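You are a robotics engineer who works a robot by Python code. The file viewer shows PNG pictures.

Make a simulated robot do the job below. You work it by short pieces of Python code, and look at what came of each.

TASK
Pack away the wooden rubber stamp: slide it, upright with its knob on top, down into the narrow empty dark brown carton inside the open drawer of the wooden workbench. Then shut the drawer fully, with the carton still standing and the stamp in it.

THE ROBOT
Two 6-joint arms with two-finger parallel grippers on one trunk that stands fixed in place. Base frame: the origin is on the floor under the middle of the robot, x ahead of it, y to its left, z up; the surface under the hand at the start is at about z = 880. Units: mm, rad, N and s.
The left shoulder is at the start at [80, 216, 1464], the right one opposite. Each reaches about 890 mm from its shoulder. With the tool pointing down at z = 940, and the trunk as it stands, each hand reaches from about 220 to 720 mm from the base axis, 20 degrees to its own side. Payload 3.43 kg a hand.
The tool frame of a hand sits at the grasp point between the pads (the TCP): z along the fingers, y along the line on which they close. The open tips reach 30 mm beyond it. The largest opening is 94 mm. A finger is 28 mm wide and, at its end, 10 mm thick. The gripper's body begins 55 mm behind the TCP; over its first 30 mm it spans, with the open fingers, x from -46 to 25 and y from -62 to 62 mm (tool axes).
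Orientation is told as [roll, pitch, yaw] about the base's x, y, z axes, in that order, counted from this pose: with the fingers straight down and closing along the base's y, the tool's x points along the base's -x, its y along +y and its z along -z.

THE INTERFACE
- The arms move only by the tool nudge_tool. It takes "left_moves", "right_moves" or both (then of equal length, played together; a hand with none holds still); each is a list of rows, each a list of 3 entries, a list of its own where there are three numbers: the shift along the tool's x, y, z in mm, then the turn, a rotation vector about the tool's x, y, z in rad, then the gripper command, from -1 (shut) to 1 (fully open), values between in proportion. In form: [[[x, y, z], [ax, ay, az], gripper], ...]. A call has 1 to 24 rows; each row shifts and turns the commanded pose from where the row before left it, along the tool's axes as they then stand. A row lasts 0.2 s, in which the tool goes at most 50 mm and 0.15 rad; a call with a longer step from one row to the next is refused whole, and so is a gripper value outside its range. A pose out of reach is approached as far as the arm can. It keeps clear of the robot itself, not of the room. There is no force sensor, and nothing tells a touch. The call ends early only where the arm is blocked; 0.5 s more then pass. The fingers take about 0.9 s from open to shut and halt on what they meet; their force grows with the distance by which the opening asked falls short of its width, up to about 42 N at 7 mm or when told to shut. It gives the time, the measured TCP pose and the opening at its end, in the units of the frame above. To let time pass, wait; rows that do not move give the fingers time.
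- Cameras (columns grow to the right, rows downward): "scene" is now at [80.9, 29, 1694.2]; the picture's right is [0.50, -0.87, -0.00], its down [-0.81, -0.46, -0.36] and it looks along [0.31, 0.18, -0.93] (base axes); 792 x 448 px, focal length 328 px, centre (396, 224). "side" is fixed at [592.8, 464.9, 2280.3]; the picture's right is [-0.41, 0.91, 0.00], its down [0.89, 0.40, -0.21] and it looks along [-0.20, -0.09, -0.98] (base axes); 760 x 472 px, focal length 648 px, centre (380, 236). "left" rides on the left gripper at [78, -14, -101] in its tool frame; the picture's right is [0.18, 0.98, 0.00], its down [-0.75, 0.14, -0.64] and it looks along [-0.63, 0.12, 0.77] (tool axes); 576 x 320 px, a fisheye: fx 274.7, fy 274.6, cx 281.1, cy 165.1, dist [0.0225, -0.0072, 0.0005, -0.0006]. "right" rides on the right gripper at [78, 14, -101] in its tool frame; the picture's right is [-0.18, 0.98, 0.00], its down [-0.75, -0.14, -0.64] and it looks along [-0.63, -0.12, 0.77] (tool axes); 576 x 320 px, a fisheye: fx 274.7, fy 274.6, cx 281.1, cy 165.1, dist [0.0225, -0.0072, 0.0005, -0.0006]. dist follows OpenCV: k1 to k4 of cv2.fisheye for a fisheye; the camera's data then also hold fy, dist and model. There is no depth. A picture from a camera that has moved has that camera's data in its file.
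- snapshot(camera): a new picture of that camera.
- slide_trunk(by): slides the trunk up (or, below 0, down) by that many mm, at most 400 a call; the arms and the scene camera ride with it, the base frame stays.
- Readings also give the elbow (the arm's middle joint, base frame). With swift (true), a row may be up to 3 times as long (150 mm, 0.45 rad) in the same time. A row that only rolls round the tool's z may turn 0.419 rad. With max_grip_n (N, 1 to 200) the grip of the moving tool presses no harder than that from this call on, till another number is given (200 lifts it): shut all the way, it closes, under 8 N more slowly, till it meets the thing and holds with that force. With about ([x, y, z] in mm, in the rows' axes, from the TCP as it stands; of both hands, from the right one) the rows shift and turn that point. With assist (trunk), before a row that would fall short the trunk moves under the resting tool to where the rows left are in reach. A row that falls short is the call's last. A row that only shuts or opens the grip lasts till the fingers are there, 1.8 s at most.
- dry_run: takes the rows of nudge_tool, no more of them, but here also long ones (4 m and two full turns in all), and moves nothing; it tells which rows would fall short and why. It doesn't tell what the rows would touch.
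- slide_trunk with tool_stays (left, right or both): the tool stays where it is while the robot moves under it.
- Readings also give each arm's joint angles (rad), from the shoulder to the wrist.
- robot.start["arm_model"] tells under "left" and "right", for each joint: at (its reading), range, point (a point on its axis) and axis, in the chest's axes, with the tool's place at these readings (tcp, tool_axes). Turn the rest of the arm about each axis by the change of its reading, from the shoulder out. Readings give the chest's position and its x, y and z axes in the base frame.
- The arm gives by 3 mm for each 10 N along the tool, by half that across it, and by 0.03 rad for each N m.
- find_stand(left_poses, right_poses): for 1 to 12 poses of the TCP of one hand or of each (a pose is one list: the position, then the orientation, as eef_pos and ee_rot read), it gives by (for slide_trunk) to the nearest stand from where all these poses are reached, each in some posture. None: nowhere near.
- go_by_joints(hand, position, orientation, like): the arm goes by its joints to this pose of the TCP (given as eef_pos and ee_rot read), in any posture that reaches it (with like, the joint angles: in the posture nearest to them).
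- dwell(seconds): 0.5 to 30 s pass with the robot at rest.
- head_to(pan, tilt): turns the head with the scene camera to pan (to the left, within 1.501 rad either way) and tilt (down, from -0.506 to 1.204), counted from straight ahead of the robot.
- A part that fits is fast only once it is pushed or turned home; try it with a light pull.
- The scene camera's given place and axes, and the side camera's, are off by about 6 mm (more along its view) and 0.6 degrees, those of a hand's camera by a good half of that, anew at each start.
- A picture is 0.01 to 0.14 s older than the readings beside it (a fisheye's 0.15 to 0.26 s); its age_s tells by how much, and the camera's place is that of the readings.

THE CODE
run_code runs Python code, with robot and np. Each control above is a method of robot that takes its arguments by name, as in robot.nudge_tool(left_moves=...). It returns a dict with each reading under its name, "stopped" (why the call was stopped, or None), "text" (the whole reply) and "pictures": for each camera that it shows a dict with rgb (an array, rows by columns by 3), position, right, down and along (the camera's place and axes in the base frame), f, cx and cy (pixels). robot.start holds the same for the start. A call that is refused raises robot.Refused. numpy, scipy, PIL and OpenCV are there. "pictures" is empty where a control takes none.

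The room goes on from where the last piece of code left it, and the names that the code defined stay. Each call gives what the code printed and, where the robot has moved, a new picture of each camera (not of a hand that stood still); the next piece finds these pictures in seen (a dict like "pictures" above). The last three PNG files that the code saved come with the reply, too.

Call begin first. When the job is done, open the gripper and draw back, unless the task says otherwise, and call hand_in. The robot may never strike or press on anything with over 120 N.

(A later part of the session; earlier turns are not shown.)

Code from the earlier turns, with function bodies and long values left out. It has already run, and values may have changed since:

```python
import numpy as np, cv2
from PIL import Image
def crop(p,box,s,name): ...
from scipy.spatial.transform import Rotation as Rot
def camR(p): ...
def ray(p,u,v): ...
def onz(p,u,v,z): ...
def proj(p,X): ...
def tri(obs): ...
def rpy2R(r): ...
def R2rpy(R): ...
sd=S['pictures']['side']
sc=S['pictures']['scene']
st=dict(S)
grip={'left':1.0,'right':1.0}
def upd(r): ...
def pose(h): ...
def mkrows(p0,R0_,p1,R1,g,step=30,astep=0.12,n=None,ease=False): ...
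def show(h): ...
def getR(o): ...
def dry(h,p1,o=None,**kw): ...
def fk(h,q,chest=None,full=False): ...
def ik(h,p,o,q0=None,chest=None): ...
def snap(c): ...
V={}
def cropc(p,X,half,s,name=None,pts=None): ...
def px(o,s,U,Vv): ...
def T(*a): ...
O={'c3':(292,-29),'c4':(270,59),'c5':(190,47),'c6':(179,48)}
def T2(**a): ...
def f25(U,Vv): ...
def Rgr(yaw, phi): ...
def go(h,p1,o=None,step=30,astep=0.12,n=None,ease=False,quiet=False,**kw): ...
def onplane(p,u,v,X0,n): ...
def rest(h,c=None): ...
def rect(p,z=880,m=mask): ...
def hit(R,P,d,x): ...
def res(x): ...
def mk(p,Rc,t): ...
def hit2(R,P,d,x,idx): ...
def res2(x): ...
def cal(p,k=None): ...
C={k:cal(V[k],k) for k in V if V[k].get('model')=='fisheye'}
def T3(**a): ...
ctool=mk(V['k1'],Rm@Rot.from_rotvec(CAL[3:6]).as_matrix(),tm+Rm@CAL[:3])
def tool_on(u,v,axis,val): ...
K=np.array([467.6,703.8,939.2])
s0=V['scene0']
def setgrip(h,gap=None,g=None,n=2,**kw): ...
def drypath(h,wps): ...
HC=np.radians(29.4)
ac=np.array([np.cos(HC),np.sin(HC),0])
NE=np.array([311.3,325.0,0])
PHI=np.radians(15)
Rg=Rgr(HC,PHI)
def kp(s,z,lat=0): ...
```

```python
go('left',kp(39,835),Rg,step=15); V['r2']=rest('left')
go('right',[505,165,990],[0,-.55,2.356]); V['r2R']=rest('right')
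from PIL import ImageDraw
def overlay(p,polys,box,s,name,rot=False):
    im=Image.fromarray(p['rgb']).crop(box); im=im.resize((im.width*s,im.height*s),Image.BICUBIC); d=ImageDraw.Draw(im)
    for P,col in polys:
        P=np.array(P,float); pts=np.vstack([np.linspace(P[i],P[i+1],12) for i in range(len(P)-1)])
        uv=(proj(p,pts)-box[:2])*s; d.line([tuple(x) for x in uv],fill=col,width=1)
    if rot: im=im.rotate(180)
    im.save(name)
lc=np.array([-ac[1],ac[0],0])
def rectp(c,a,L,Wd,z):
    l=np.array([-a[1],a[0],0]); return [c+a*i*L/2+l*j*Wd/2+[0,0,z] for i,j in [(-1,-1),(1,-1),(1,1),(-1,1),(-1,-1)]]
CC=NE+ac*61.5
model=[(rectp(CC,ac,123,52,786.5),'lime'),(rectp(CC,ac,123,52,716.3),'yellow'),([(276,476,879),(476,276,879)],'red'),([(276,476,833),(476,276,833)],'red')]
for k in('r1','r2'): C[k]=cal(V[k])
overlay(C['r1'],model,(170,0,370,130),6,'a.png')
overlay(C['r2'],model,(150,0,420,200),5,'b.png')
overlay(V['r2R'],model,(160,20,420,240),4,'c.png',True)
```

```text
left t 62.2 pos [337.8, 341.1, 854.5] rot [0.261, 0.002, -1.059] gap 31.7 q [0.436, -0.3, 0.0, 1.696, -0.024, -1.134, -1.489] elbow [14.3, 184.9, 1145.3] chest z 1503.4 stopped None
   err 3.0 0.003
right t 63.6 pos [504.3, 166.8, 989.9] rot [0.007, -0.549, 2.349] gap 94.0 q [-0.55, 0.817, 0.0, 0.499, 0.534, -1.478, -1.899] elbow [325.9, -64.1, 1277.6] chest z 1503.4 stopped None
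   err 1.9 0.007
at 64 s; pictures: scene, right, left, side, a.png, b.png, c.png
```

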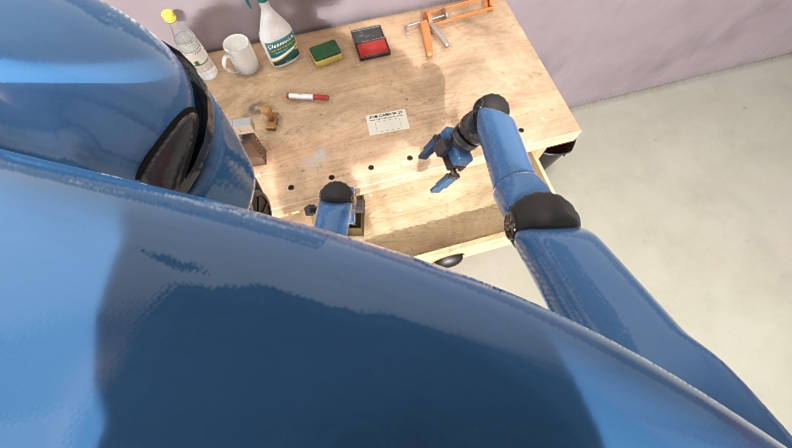

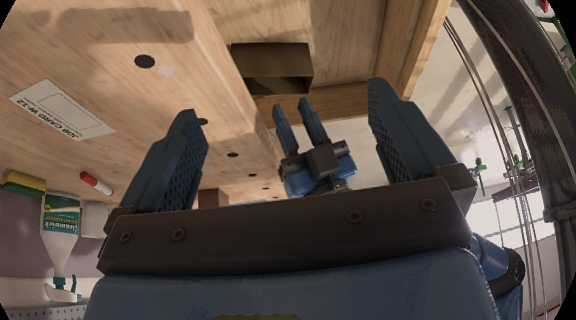

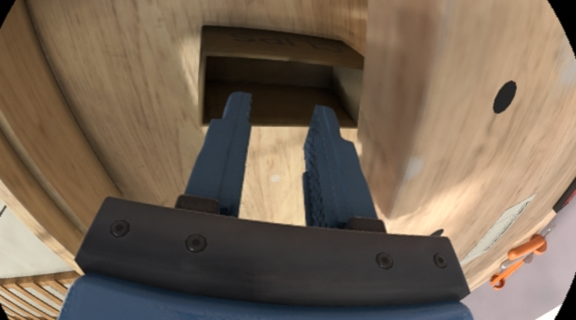

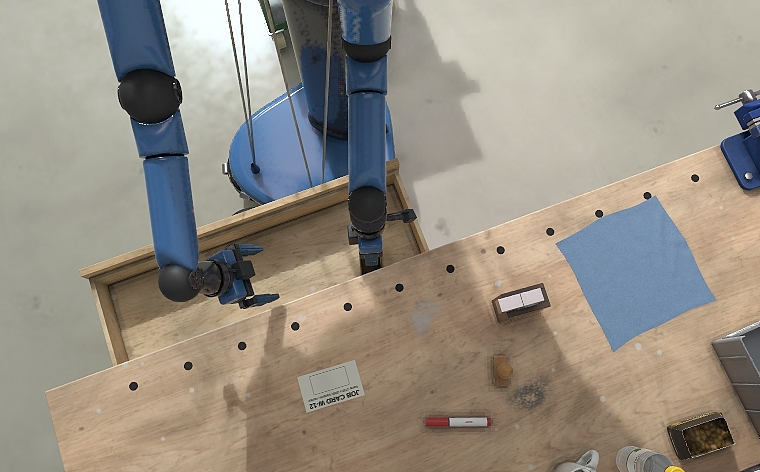

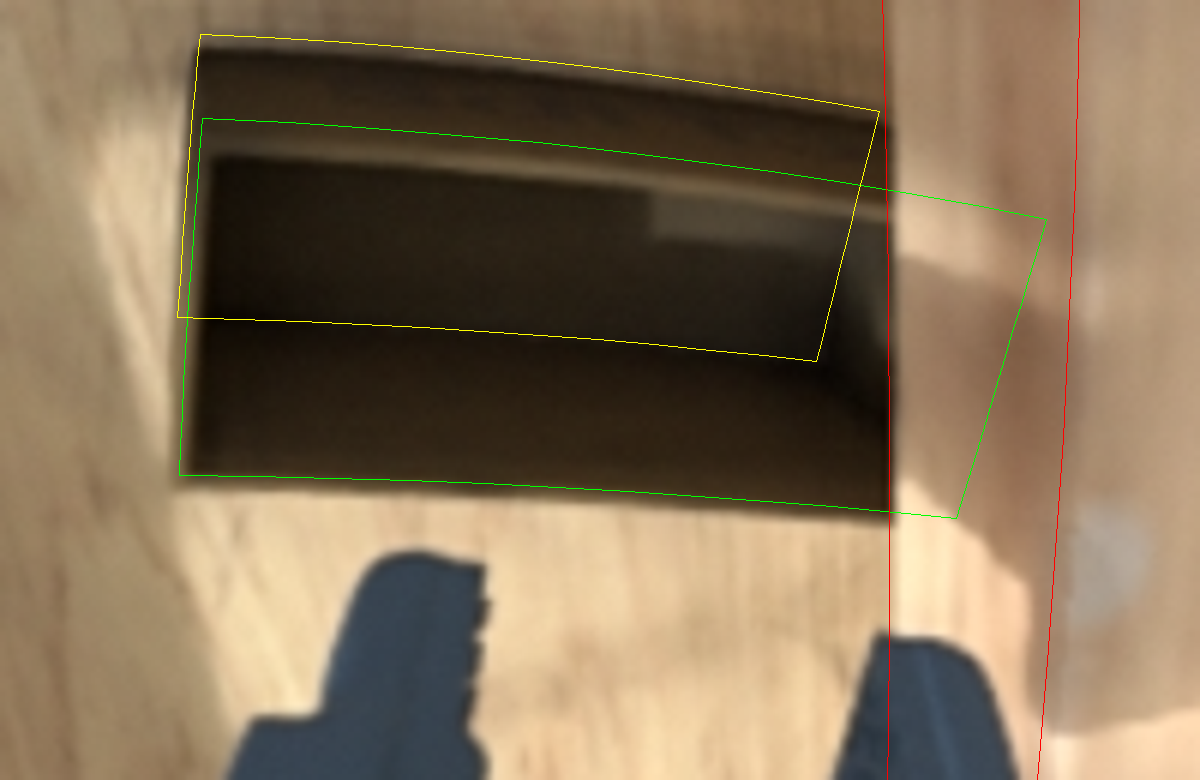

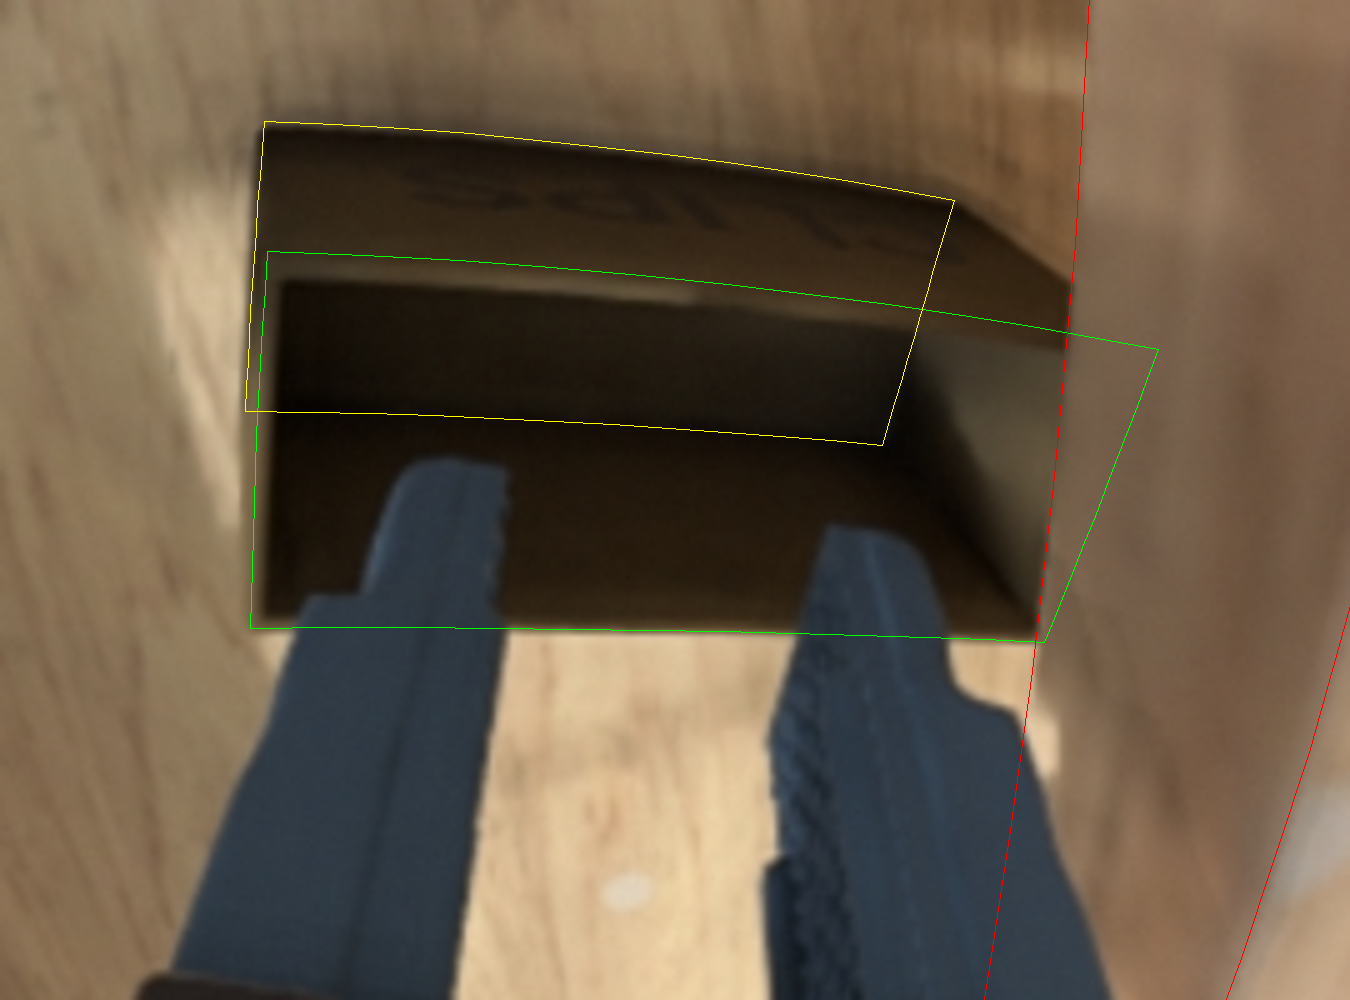

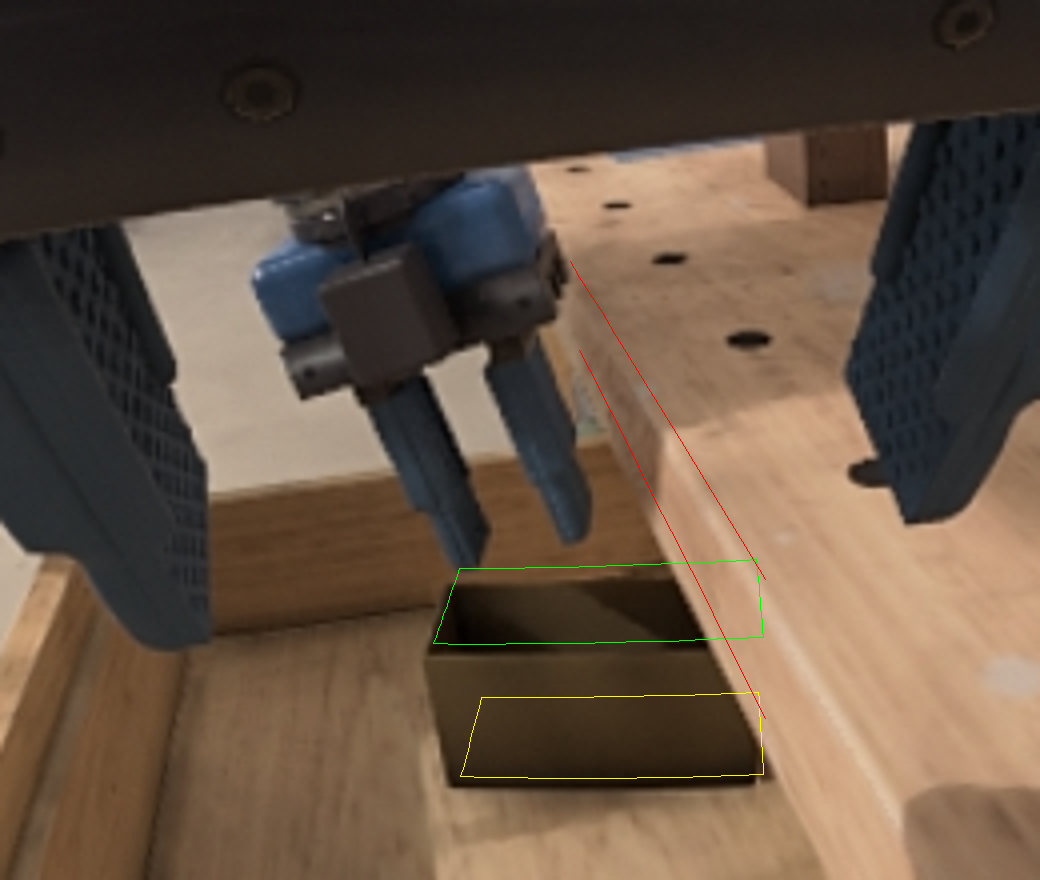

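```python
def T4(extra,**a): return tri([(C[k],*px(O[k],6,*uv)) for k,uv in a.items()]+extra)
r1=lambda U,Vv:(C['r1'],170+U/6,Vv/6); r2=lambda U,Vv:(C['r2'],150+U/5,Vv/5)
print('rim near right',T4([r1(172,489),r2(250,631)],c3=(410,255),c4=(455,235),c5=(378,222),c6=(363,212)))
print('rim near left inner',tri([r1(212,156),r2(281,279)]))
print('bot near left',T4([r1(195,47),r2(259,126)],c3=(570,255),c4=(622,114),c5=(688,105),c6=(686,93)))
print('spot',T4([(C['r1'],264,142.5),r2(626,892)],c3=(84,860),c4=(157,652),c5=(286,686),c6=(298,673)))
# clearance of the final pose
nb=np.array([1,1,0])/2**.5; EDGE=752/2**.5
def clear(s,z,gap,Rg,zk=20):
    Kc=NE+s*ac+[0,0,z]; P=Kc-zk*Rg[:,2]
    for n,v in dict(body=(24,47,-55),body2=(24,47,-75),house=(24,52,-100),farfinger=(14,gap/2+15,2),farcarr=(14,gap/2+17,-42)).items():
        X=P+Rg@np.array(v,float); print('  ',n,'to edge',round(EDGE-X@nb,1),'z',round(X[2],1))
    for n,v in dict(neartip=(0,-gap/2-10,28),nearstep0=(0,-gap/2-10,3),nearstep=(0,-gap/2-15,1),fartip=(0,gap/2,30)).items():
        X=P+Rg@np.array(v,float); print('  ',n,'from near wall',round((X-NE)@ac-2,1),'z-rim',round(X[2]-786.5,1))
clear(40,778,38,Rg)
```

```text
rim near right (array([323.685, 301.81 , 787.755]), [0.6, 0.3, 1.0, 0.6, 1.3, 0.7])
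rim near left inner (array([304.881, 341.074, 770.375]), [0.2, 0.2])
bot near left (array([298.606, 346.155, 716.704]), [0.4, 0.8, 1.2, 0.6, 0.9, 0.6])
spot (array([389.449, 311.408, 823.874]), [28.3, 13.9, 17.7, 20.8, 15.7, 14.6])
   body to edge 11.8 z 862.6
   body2 to edge 16.8 z 881.9
   house to edge 18.4 z 907.4
   farfinger to edge 12.4 z 804.2
   farcarr to edge 21.5 z 847.2
   neartip from near wall 12.1 z-rim -23.7
   nearstep0 from near wall 5.6 z-rim 0.4
   nearstep from near wall 0.2 z-rim 1.1
   fartip from near wall 58.9 z-rim -13.2
at 64 s; pictures: none, as the robot has not moved
```

```python
go('left',kp(37,900),Rg,step=20)
go('left',kp(40,985),Rg)
go('left',[510,540,1045],Rg)
setgrip('left',58)
HS=np.radians(27.2); Rs=Rgr(HS,PHI); ZK=22
go('left',K+[0,0,85]-ZK*Rs[:,2],Rs,step=25)
go('left',K+[0,0,45]-ZK*Rs[:,2],Rs,step=12); V['g1']=rest('left'); C['g1']=cal(V['g1'])
def circ(c,r,R=np.eye(3)): return [np.array(c)+R@np.array([r*np.cos(t),r*np.sin(t),0]) for t in np.linspace(0,2*np.pi,25)]
def stampmodel(base,R):
    base=np.array(base,float); out=[]
    for hgt,col in ((15,'lime'),(0,'yellow')):
        out.append(([base+R@np.array([i*29.8,j*13.8,hgt]) for i,j in [(-1,-1),(1,-1),(1,1),(-1,1),(-1,-1)]],col))
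    for hgt,r in ((57.5,15.2),(64,15),(70,13.3),(77.3,.5)): out.append((circ(base+R@[0,0,hgt],r,R),'cyan'))
    return out
SB=np.array([467.6,703.9,879]); RS=Rot.from_euler('z',HS).as_matrix()
overlay(C['g1'],stampmodel(SB,RS),(190,0,370,160),6,'a.png')
```

```text
left t 65.5 pos [339.6, 341.3, 919.1] rot [0.261, 0.001, -1.051] gap 31.7 q [0.431, -0.333, 0.0, 1.925, -0.026, -1.33, -1.478] elbow [5.1, 181.8, 1149.0] chest z 1503.4 stopped None
   err 0.9 0.007
left t 66.6 pos [340.3, 341.5, 1003.5] rot [0.264, 0.002, -1.058] gap 31.7 q [0.435, -0.319, 0.0, 2.182, -0.023, -1.599, -1.499] elbow [7.2, 182.5, 1146.2] chest z 1502.9 stopped None
   err 1.7 0.003
left t 69.0 pos [510.5, 538.9, 1046.1] rot [0.259, -0.002, -1.06] gap 31.7 q [0.66, 0.394, 0.0, 1.489, 0.038, -1.627, -1.712] elbow [218.4, 322.3, 1182.5] chest z 1502.9 stopped None
   err 1.6 0.004
left t 70.2 pos [512.0, 539.8, 1046.6] rot [0.259, -0.002, -1.06] gap 57.8 q [0.66, 0.396, 0.0, 1.487, 0.038, -1.625, -1.712] elbow [218.4, 322.3, 1182.5] chest z 1502.9 stopped None
left t 72.1 pos [459.7, 700.9, 1043.4] rot [0.264, 0.002, -1.099] gap 57.8 q [0.946, 0.648, 0.0, 1.058, 0.119, -1.47, -2.044] elbow [226.5, 415.9, 1235.6] chest z 1502.8 stopped None
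   err 3.5 0.004
left t 73.2 pos [464.2, 702.2, 1005.7] rot [0.261, 0.001, -1.091] gap 57.8 q [0.939, 0.667, 0.0, 0.904, 0.117, -1.337, -2.044] elbow [227.2, 417.5, 1241.4] chest z 1502.8 stopped None
   err 2.0 0.005
at 74 s; pictures: scene, left, side, a.png
```

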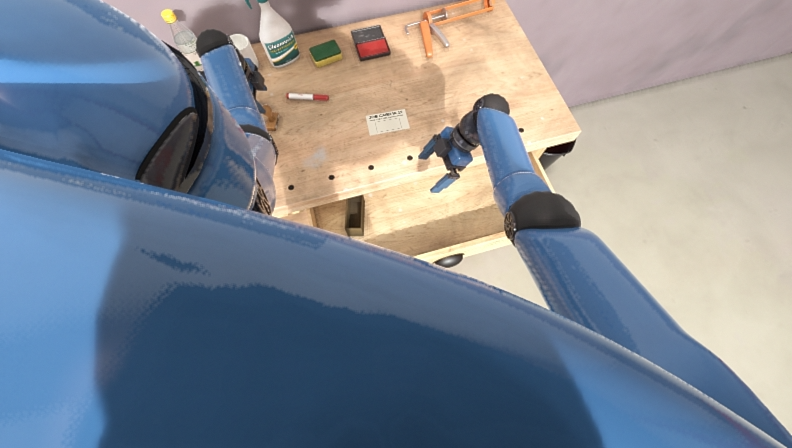

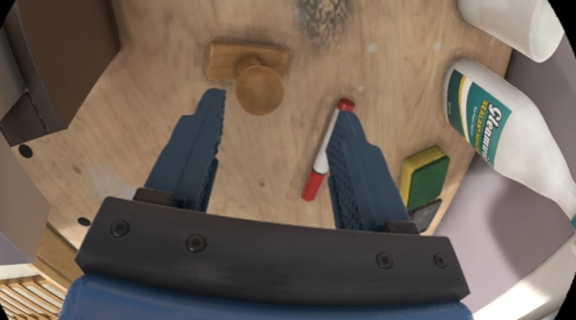

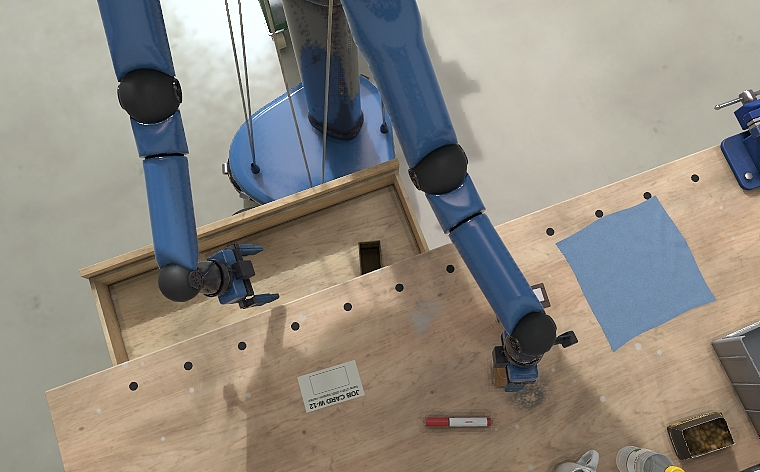

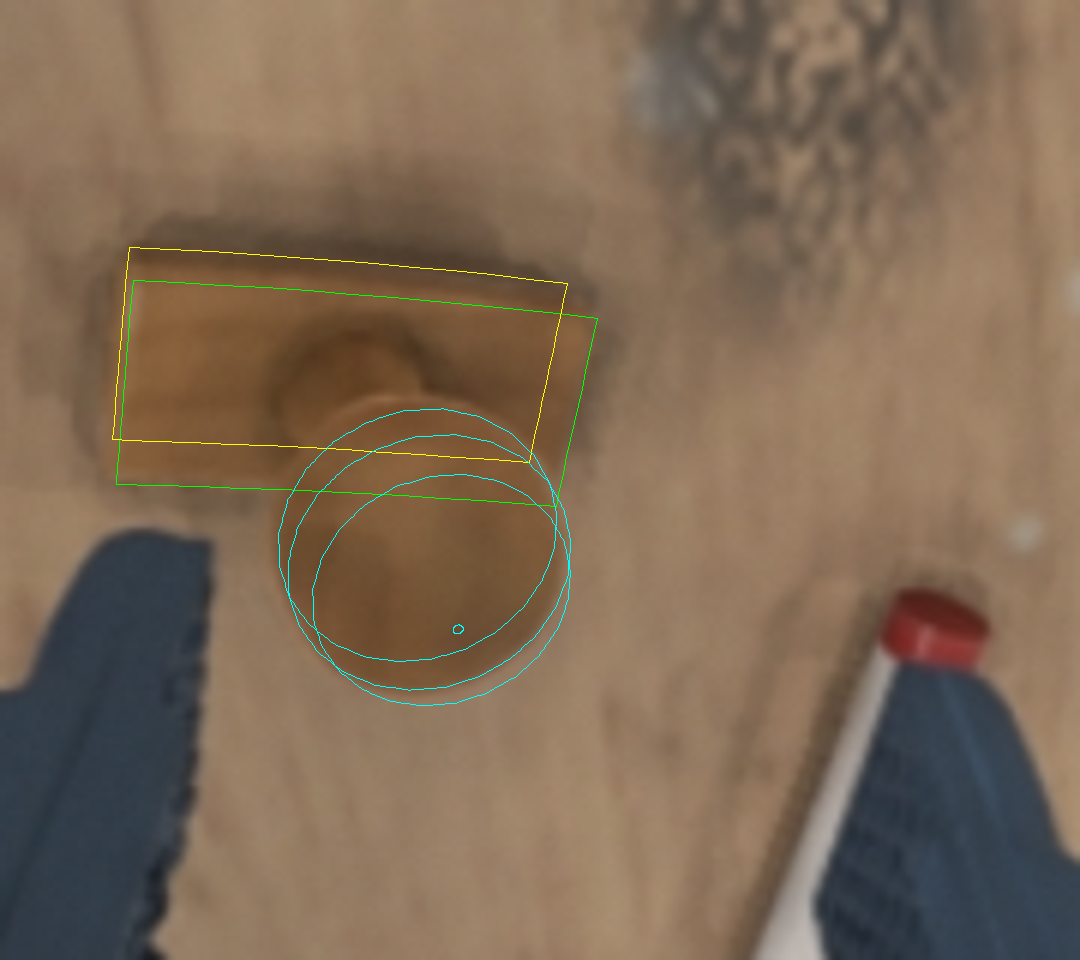

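```python
go('left',K+[0,0,15]-ZK*Rs[:,2],Rs,step=10)
go('left',K-ZK*Rs[:,2],Rs,step=5); V['g2']=rest('left'); show('left'); print(K-ZK*Rs[:,2])
def toolview(p):
    q=dict(ctool); q['rgb']=p['rgb']; return q
# expected stamp pose in the tool frame
RST=Rs.T@RS; BT=np.array([0,0,ZK])+RST@[0,0,-60.2]
overlay(toolview(V['g2']),stampmodel(BT,RST),(190,30,370,190),6,'a.png')
```

```text
left t 75.1 pos [464.7, 700.0, 977.8] rot [0.263, -0.007, -1.101] gap 57.8 q [0.942, 0.695, 0.0, 0.761, 0.131, -1.227, -2.07] elbow [234.3, 428.0, 1249.2] chest z 1501.8 stopped None
   err 3.4 0.009
left t 76.1 pos [462.4, 702.2, 960.7] rot [0.26, 0.001, -1.091] gap 57.8 q [0.942, 0.71, 0.0, 0.679, 0.124, -1.157, -2.07] elbow [233.2, 428.3, 1249.2] chest z 1501.8 stopped None
   err 1.0 0.005
left t 76.7 pos [462.5, 702.1, 960.9] rot [0.26, 0.001, -1.091] gap 57.8 q [0.942, 0.71, 0.0, 0.681, 0.124, -1.157, -2.07] elbow [233.2, 428.3, 1249.2] chest z 1501.8 stopped None
[462.536 701.197 960.45 ]
at 77 s; pictures: scene, left, side, a.png
```

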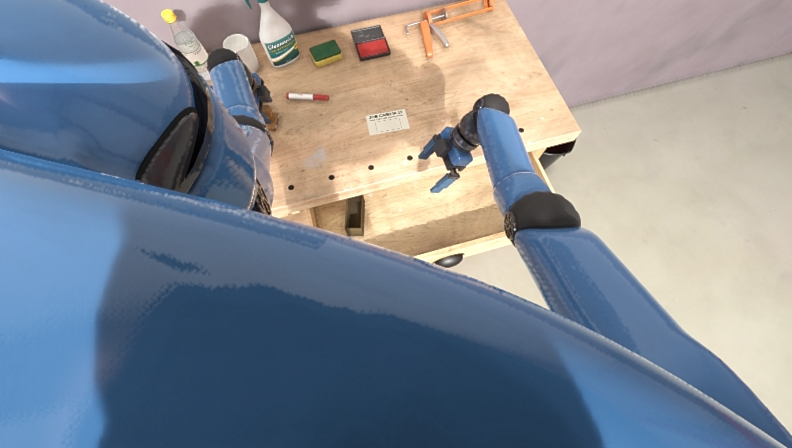

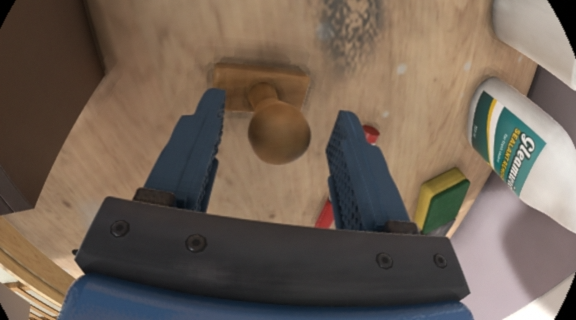

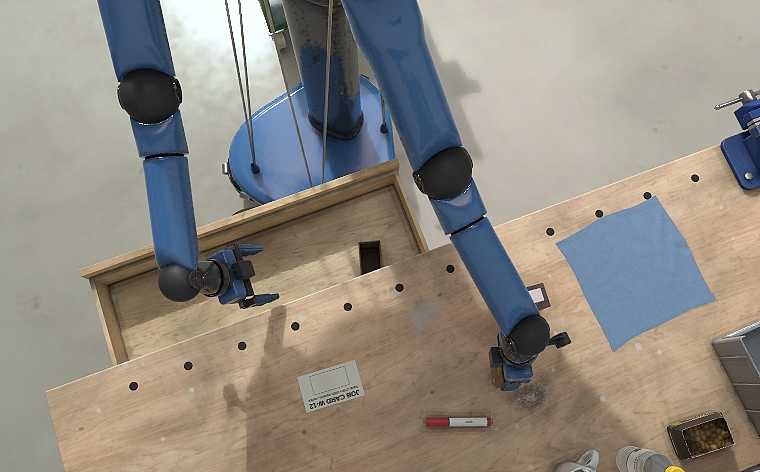

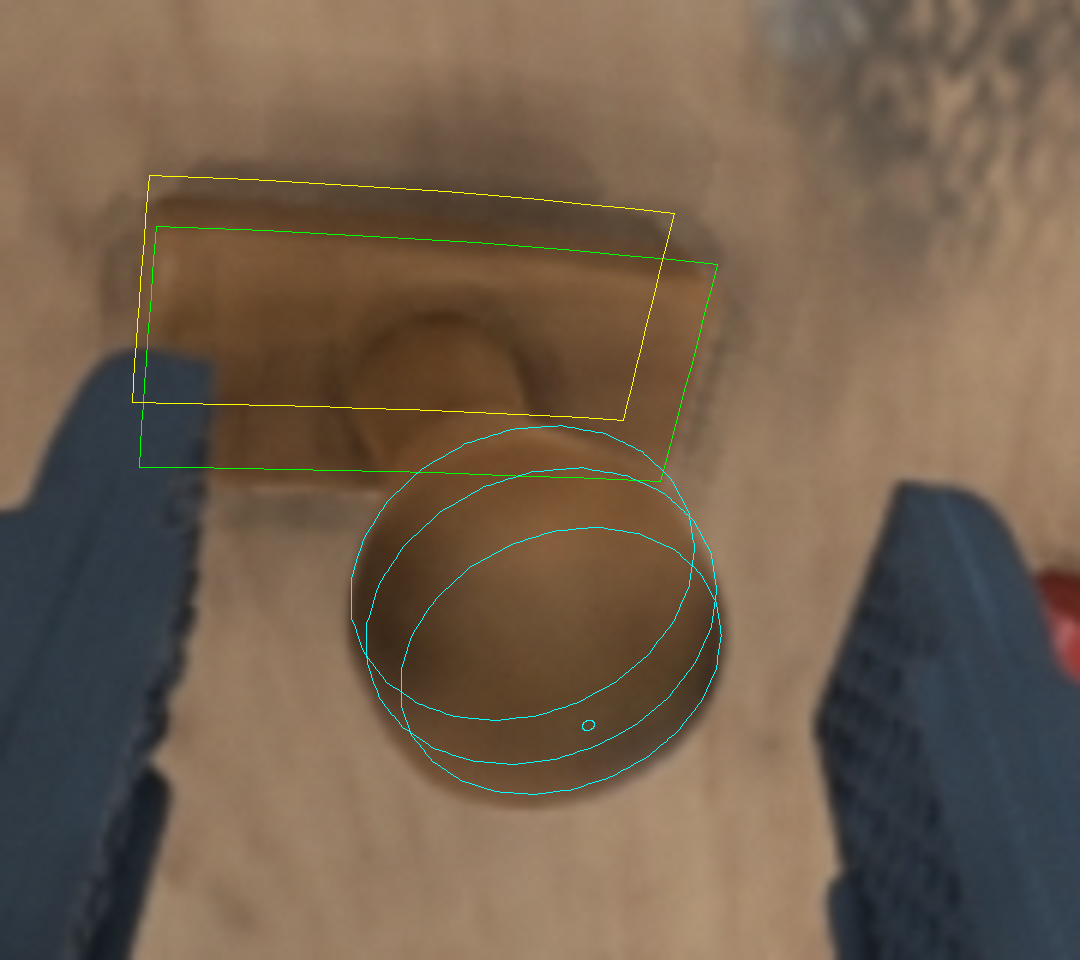

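```python
upd(robot.nudge_tool(left_moves=[[[-1,0,0],[0,0,0],grip['left']]]))
setgrip('left',38)
setgrip('left',g=-1,n=3,max_grip_n=20)
V['g3']=rest('left'); show('left'); PICK=pose('left')
overlay(toolview(V['g3']),stampmodel(BT,RST),(190,30,370,190),6,'a.png')
```

```text
left t 78.1 pos [463.5, 702.2, 959.1] rot [0.258, 0.001, -1.091] gap 37.4 q [0.941, 0.712, 0.0, 0.677, 0.124, -1.157, -2.068] elbow [233.2, 431.7, 1250.5] chest z 1501.8 stopped None
left t 80.3 pos [463.4, 702.3, 958.6] rot [0.258, 0.003, -1.09] gap 29.3 q [0.941, 0.714, 0.0, 0.672, 0.122, -1.155, -2.068] elbow [232.8, 430.4, 1253.2] chest z 1501.8 stopped None
left t 80.9 pos [463.4, 702.4, 958.8] rot [0.258, 0.003, -1.09] gap 29.3 q [0.941, 0.716, 0.0, 0.672, 0.122, -1.155, -2.068] elbow [232.8, 430.4, 1253.2] chest z 1501.8 stopped None
at 81 s; pictures: scene, left, side, a.png
```

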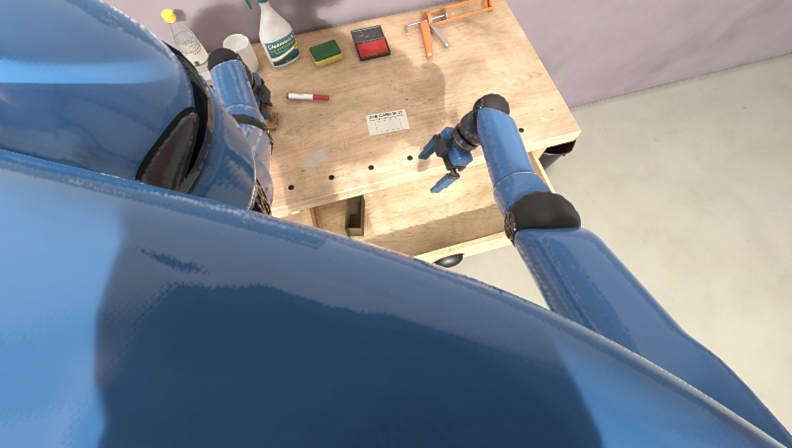

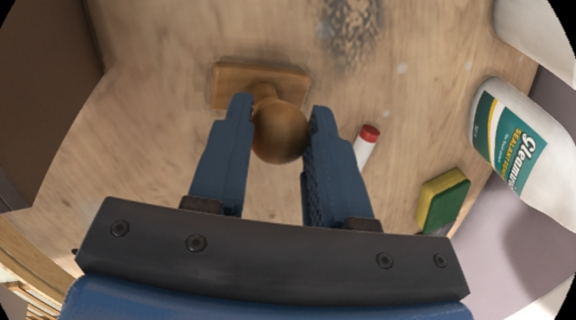

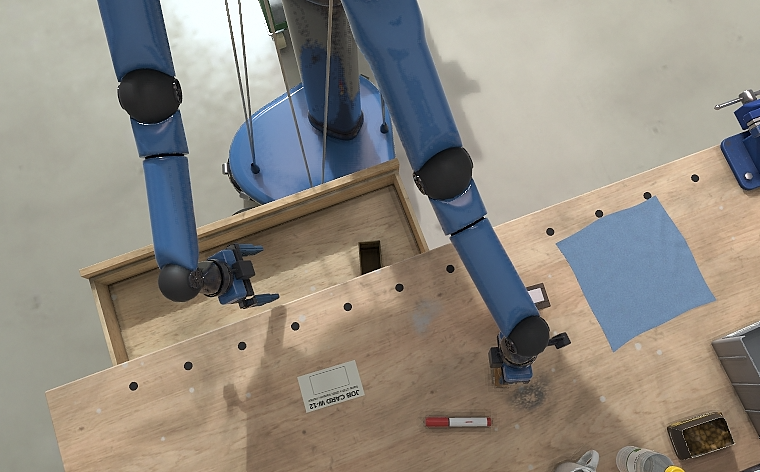

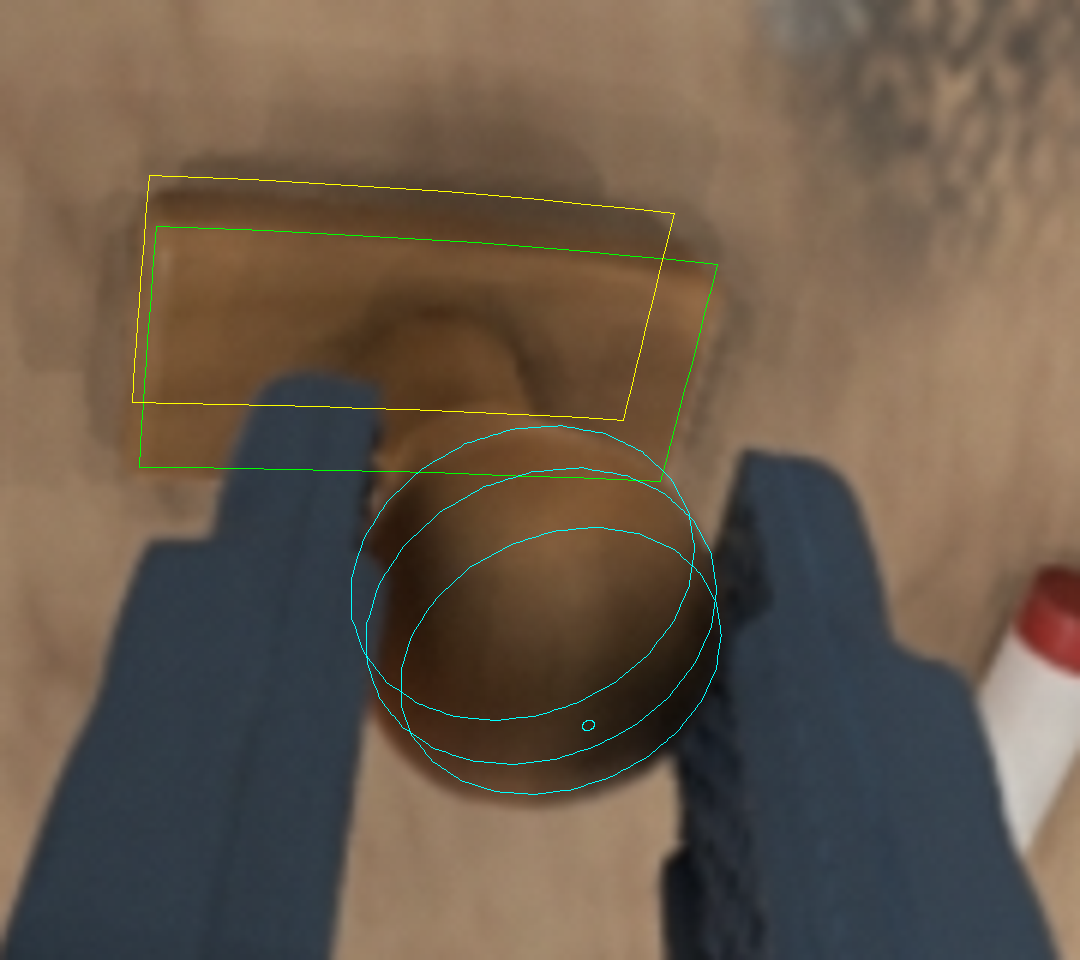

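```python
go('left',PICK[0]+[0,0,25],Rs,step=6)
go('left',PICK[0]+[0,0,85],Rs,step=15)
V['g4']=rest('left'); show('left')
overlay(toolview(V['g4']),stampmodel(BT,RST),(190,30,370,190),6,'a.png')
```

```text
left t 82.3 pos [463.4, 701.7, 984.3] rot [0.268, 0.003, -1.099] gap 29.3 q [0.942, 0.672, 0.0, 0.829, 0.124, -1.262, -2.065] elbow [228.6, 424.9, 1240.6] chest z 1501.8 stopped None
   err 0.9 0.007
left t 83.5 pos [464.0, 702.7, 1042.4] rot [0.26, -0.005, -1.097] gap 29.3 q [0.942, 0.667, 0.0, 1.021, 0.12, -1.459, -2.04] elbow [230.5, 420.4, 1240.9] chest z 1501.8 stopped None
   err 1.6 0.005
left t 84.1 pos [464.2, 703.0, 1042.5] rot [0.258, -0.006, -1.101] gap 29.3 q [0.944, 0.668, 0.0, 1.019, 0.122, -1.459, -2.042] elbow [230.5, 420.4, 1240.9] chest z 1501.8 stopped None
at 84 s; pictures: scene, left, side, a.png
```

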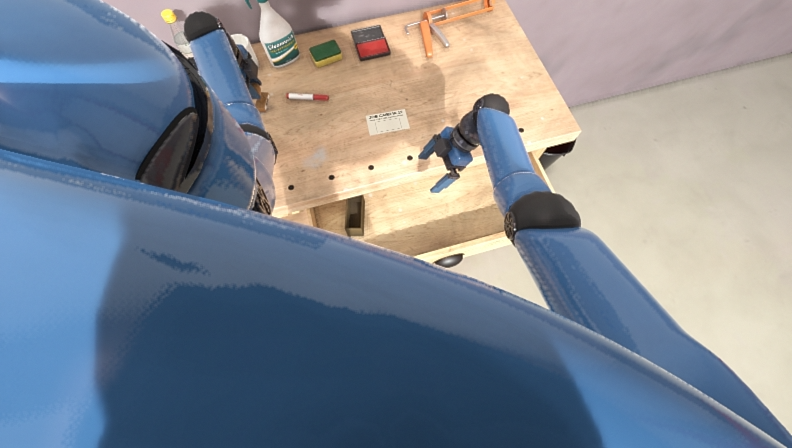

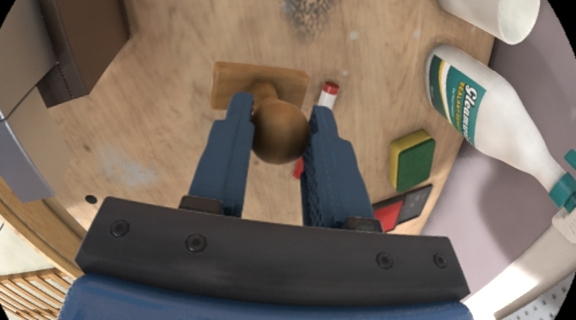

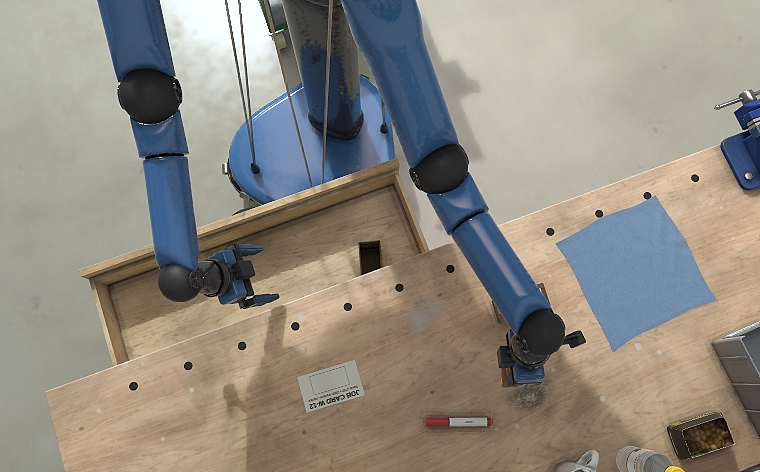

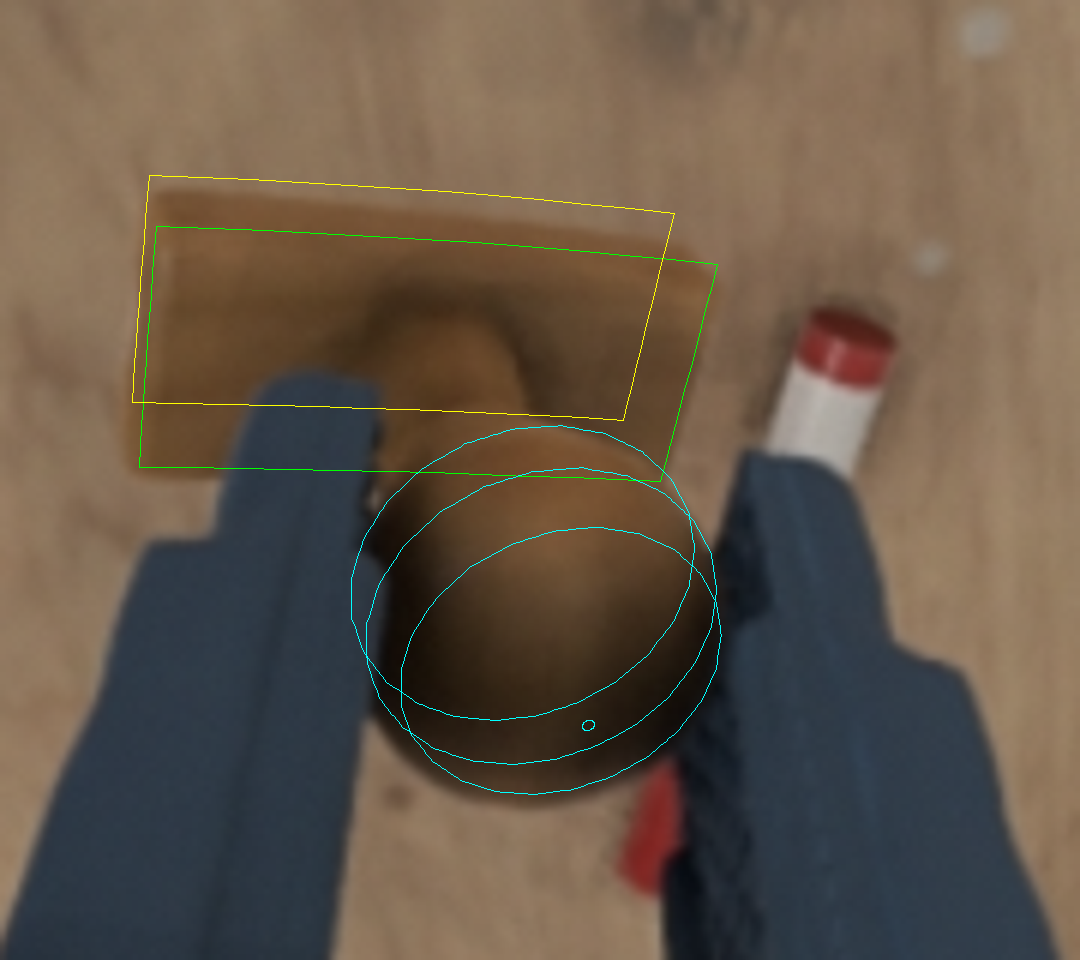

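```python
BT2=PICK[1].T@(SB-PICK[0]); print(BT,BT2)
BT=BT+np.array([-0.7,-0.3,-0.8])
def sp(s,zb,lat=0): return NE+s*ac+lat*lc+[0,0,zb]-Rg@BT
go('left',[510,570,1045],Rg,step=22,ease=True)
go('left',sp(36,925),Rg,step=22,ease=True)
V['p1']=rest('left'); show('left'); print(sp(36,925))
overlay(toolview(V['p1']),stampmodel(BT,RST),(190,30,370,190),5,'a.png')
```

```text
[  0.    -15.581  80.149] [ -0.852 -16.089  78.284]
left t 85.8 pos [509.6, 571.0, 1044.9] rot [0.261, 0.006, -1.059] gap 29.3 q [0.707, 0.443, 0.0, 1.41, 0.045, -1.595, -1.758] elbow [220.3, 337.7, 1191.5] chest z 1501.8 stopped None
   err 1.1 0.006
left t 89.0 pos [338.4, 339.8, 1005.3] rot [0.263, -0.003, -1.05] gap 29.3 q [0.431, -0.33, 0.0, 2.192, -0.021, -1.6, -1.482] elbow [4.6, 181.2, 1145.1] chest z 1501.8 stopped None
   err 1.2 0.008
left t 89.6 pos [338.5, 339.9, 1005.3] rot [0.263, -0.003, -1.05] gap 29.3 q [0.431, -0.328, 0.0, 2.192, -0.021, -1.6, -1.484] elbow [7.1, 177.4, 1146.8] chest z 1501.8 stopped None
[ 337.792  340.731 1005.755]
at 90 s; pictures: scene, left, side, a.png
```

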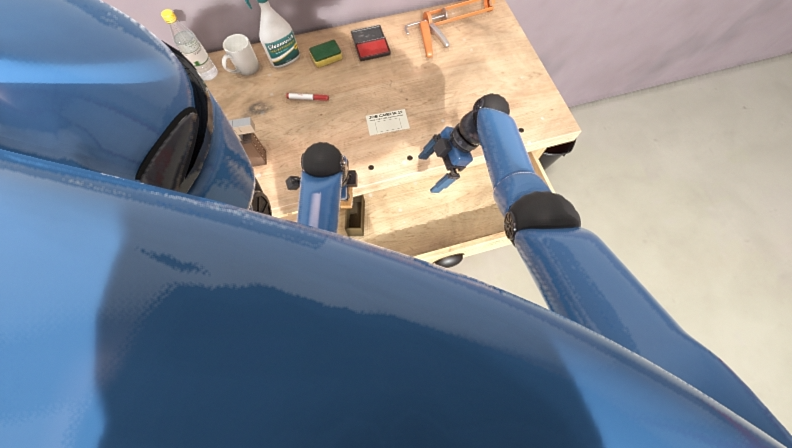

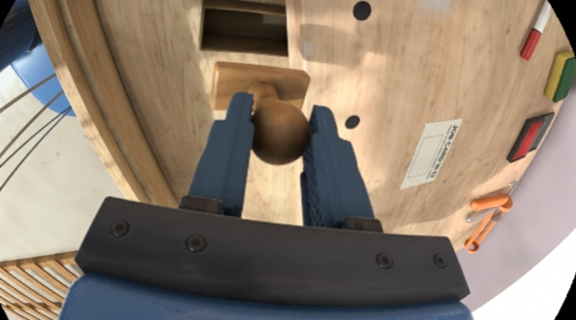

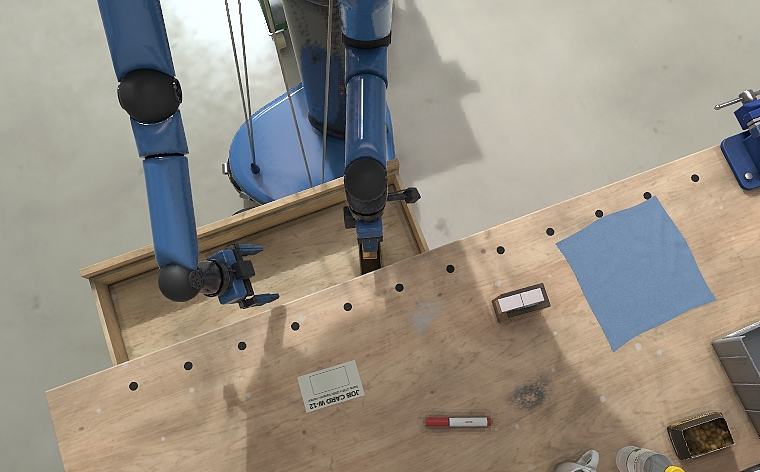

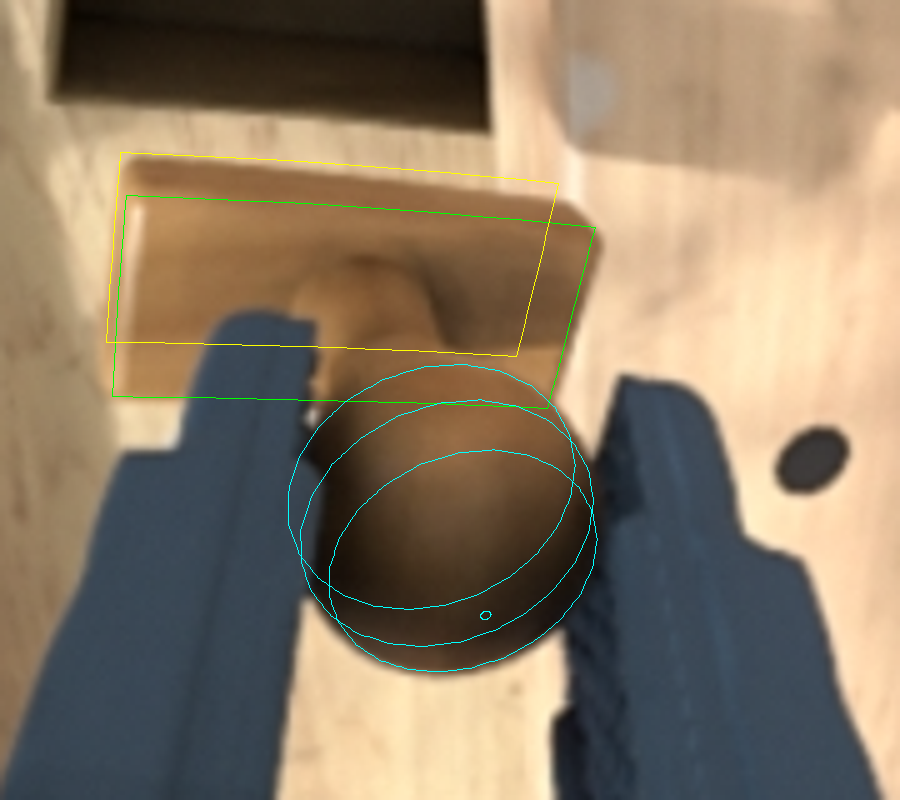

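```python
def where():
    P,R=pose('left'); B=P+R@BT; up=(R@RST)[:,2]; hd=(R@RST)[:,0]
    print('stamp base s %.1f lat %.1f z %.1f'%((B-NE)@ac,(B-NE)@lc,B[2]),'up',up,'heading',np.degrees(np.arctan2(hd[1],hd[0])).round(1),'body to edge %.1f'%(EDGE-(P+R@[24,47,-55])@nb))
    return B,R@RST
def look(k):
    V[k]=rest('left'); C[k]=cal(V[k]); V[k+'R']=snap('right'); B,Rb=where()
    overlay(C[k],model+stampmodel(B,Rb)[:2],(170,0,400,190),5,'a.png')
    overlay(V[k+'R'],[],(200,20,380,220),5,'b.png',True)
go('left',sp(36,860),Rg,step=12); where()
go('left',sp(38,812),Rg,step=10); where()
go('left',sp(41,799),Rg,step=5)
look('p2')
```

```text
left t 91.1 pos [336.4, 340.0, 941.7] rot [0.263, -0.003, -1.057] gap 29.3 q [0.435, -0.344, 0.0, 2.002, -0.017, -1.395, -1.491] elbow [-1.5, 180.1, 1149.1] chest z 1501.8 stopped None
   err 1.8 0.003
stamp base s 34.5 lat -0.2 z 861.0 up [-0.003  0.002  1.   ] heading 29.4 body to edge 17.0
left t 92.5 pos [341.6, 340.1, 891.9] rot [0.262, 0.005, -1.056] gap 29.3 q [0.424, -0.318, 0.0, 1.829, -0.03, -1.25, -1.477] elbow [10.1, 184.9, 1148.2] chest z 1501.8 stopped None
   err 2.8 0.005
stamp base s 39.0 lat -2.0 z 811.1 up [ 0.002 -0.004  1.   ] heading 29.5 body to edge 13.4
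left t 93.6 pos [341.2, 345.4, 879.6] rot [0.262, -0.001, -1.062] gap 29.3 q [0.45, -0.307, 0.0, 1.782, -0.014, -1.213, -1.508] elbow [10.0, 182.2, 1145.9] chest z 1501.8 stopped None
   err 2.4 0.004
stamp base s 39.9 lat 2.2 z 799.4 up [0.001 0.002 1.   ] heading 29.2 body to edge 10.8
at 94 s; pictures: scene, left, side, a.png, b.png
```

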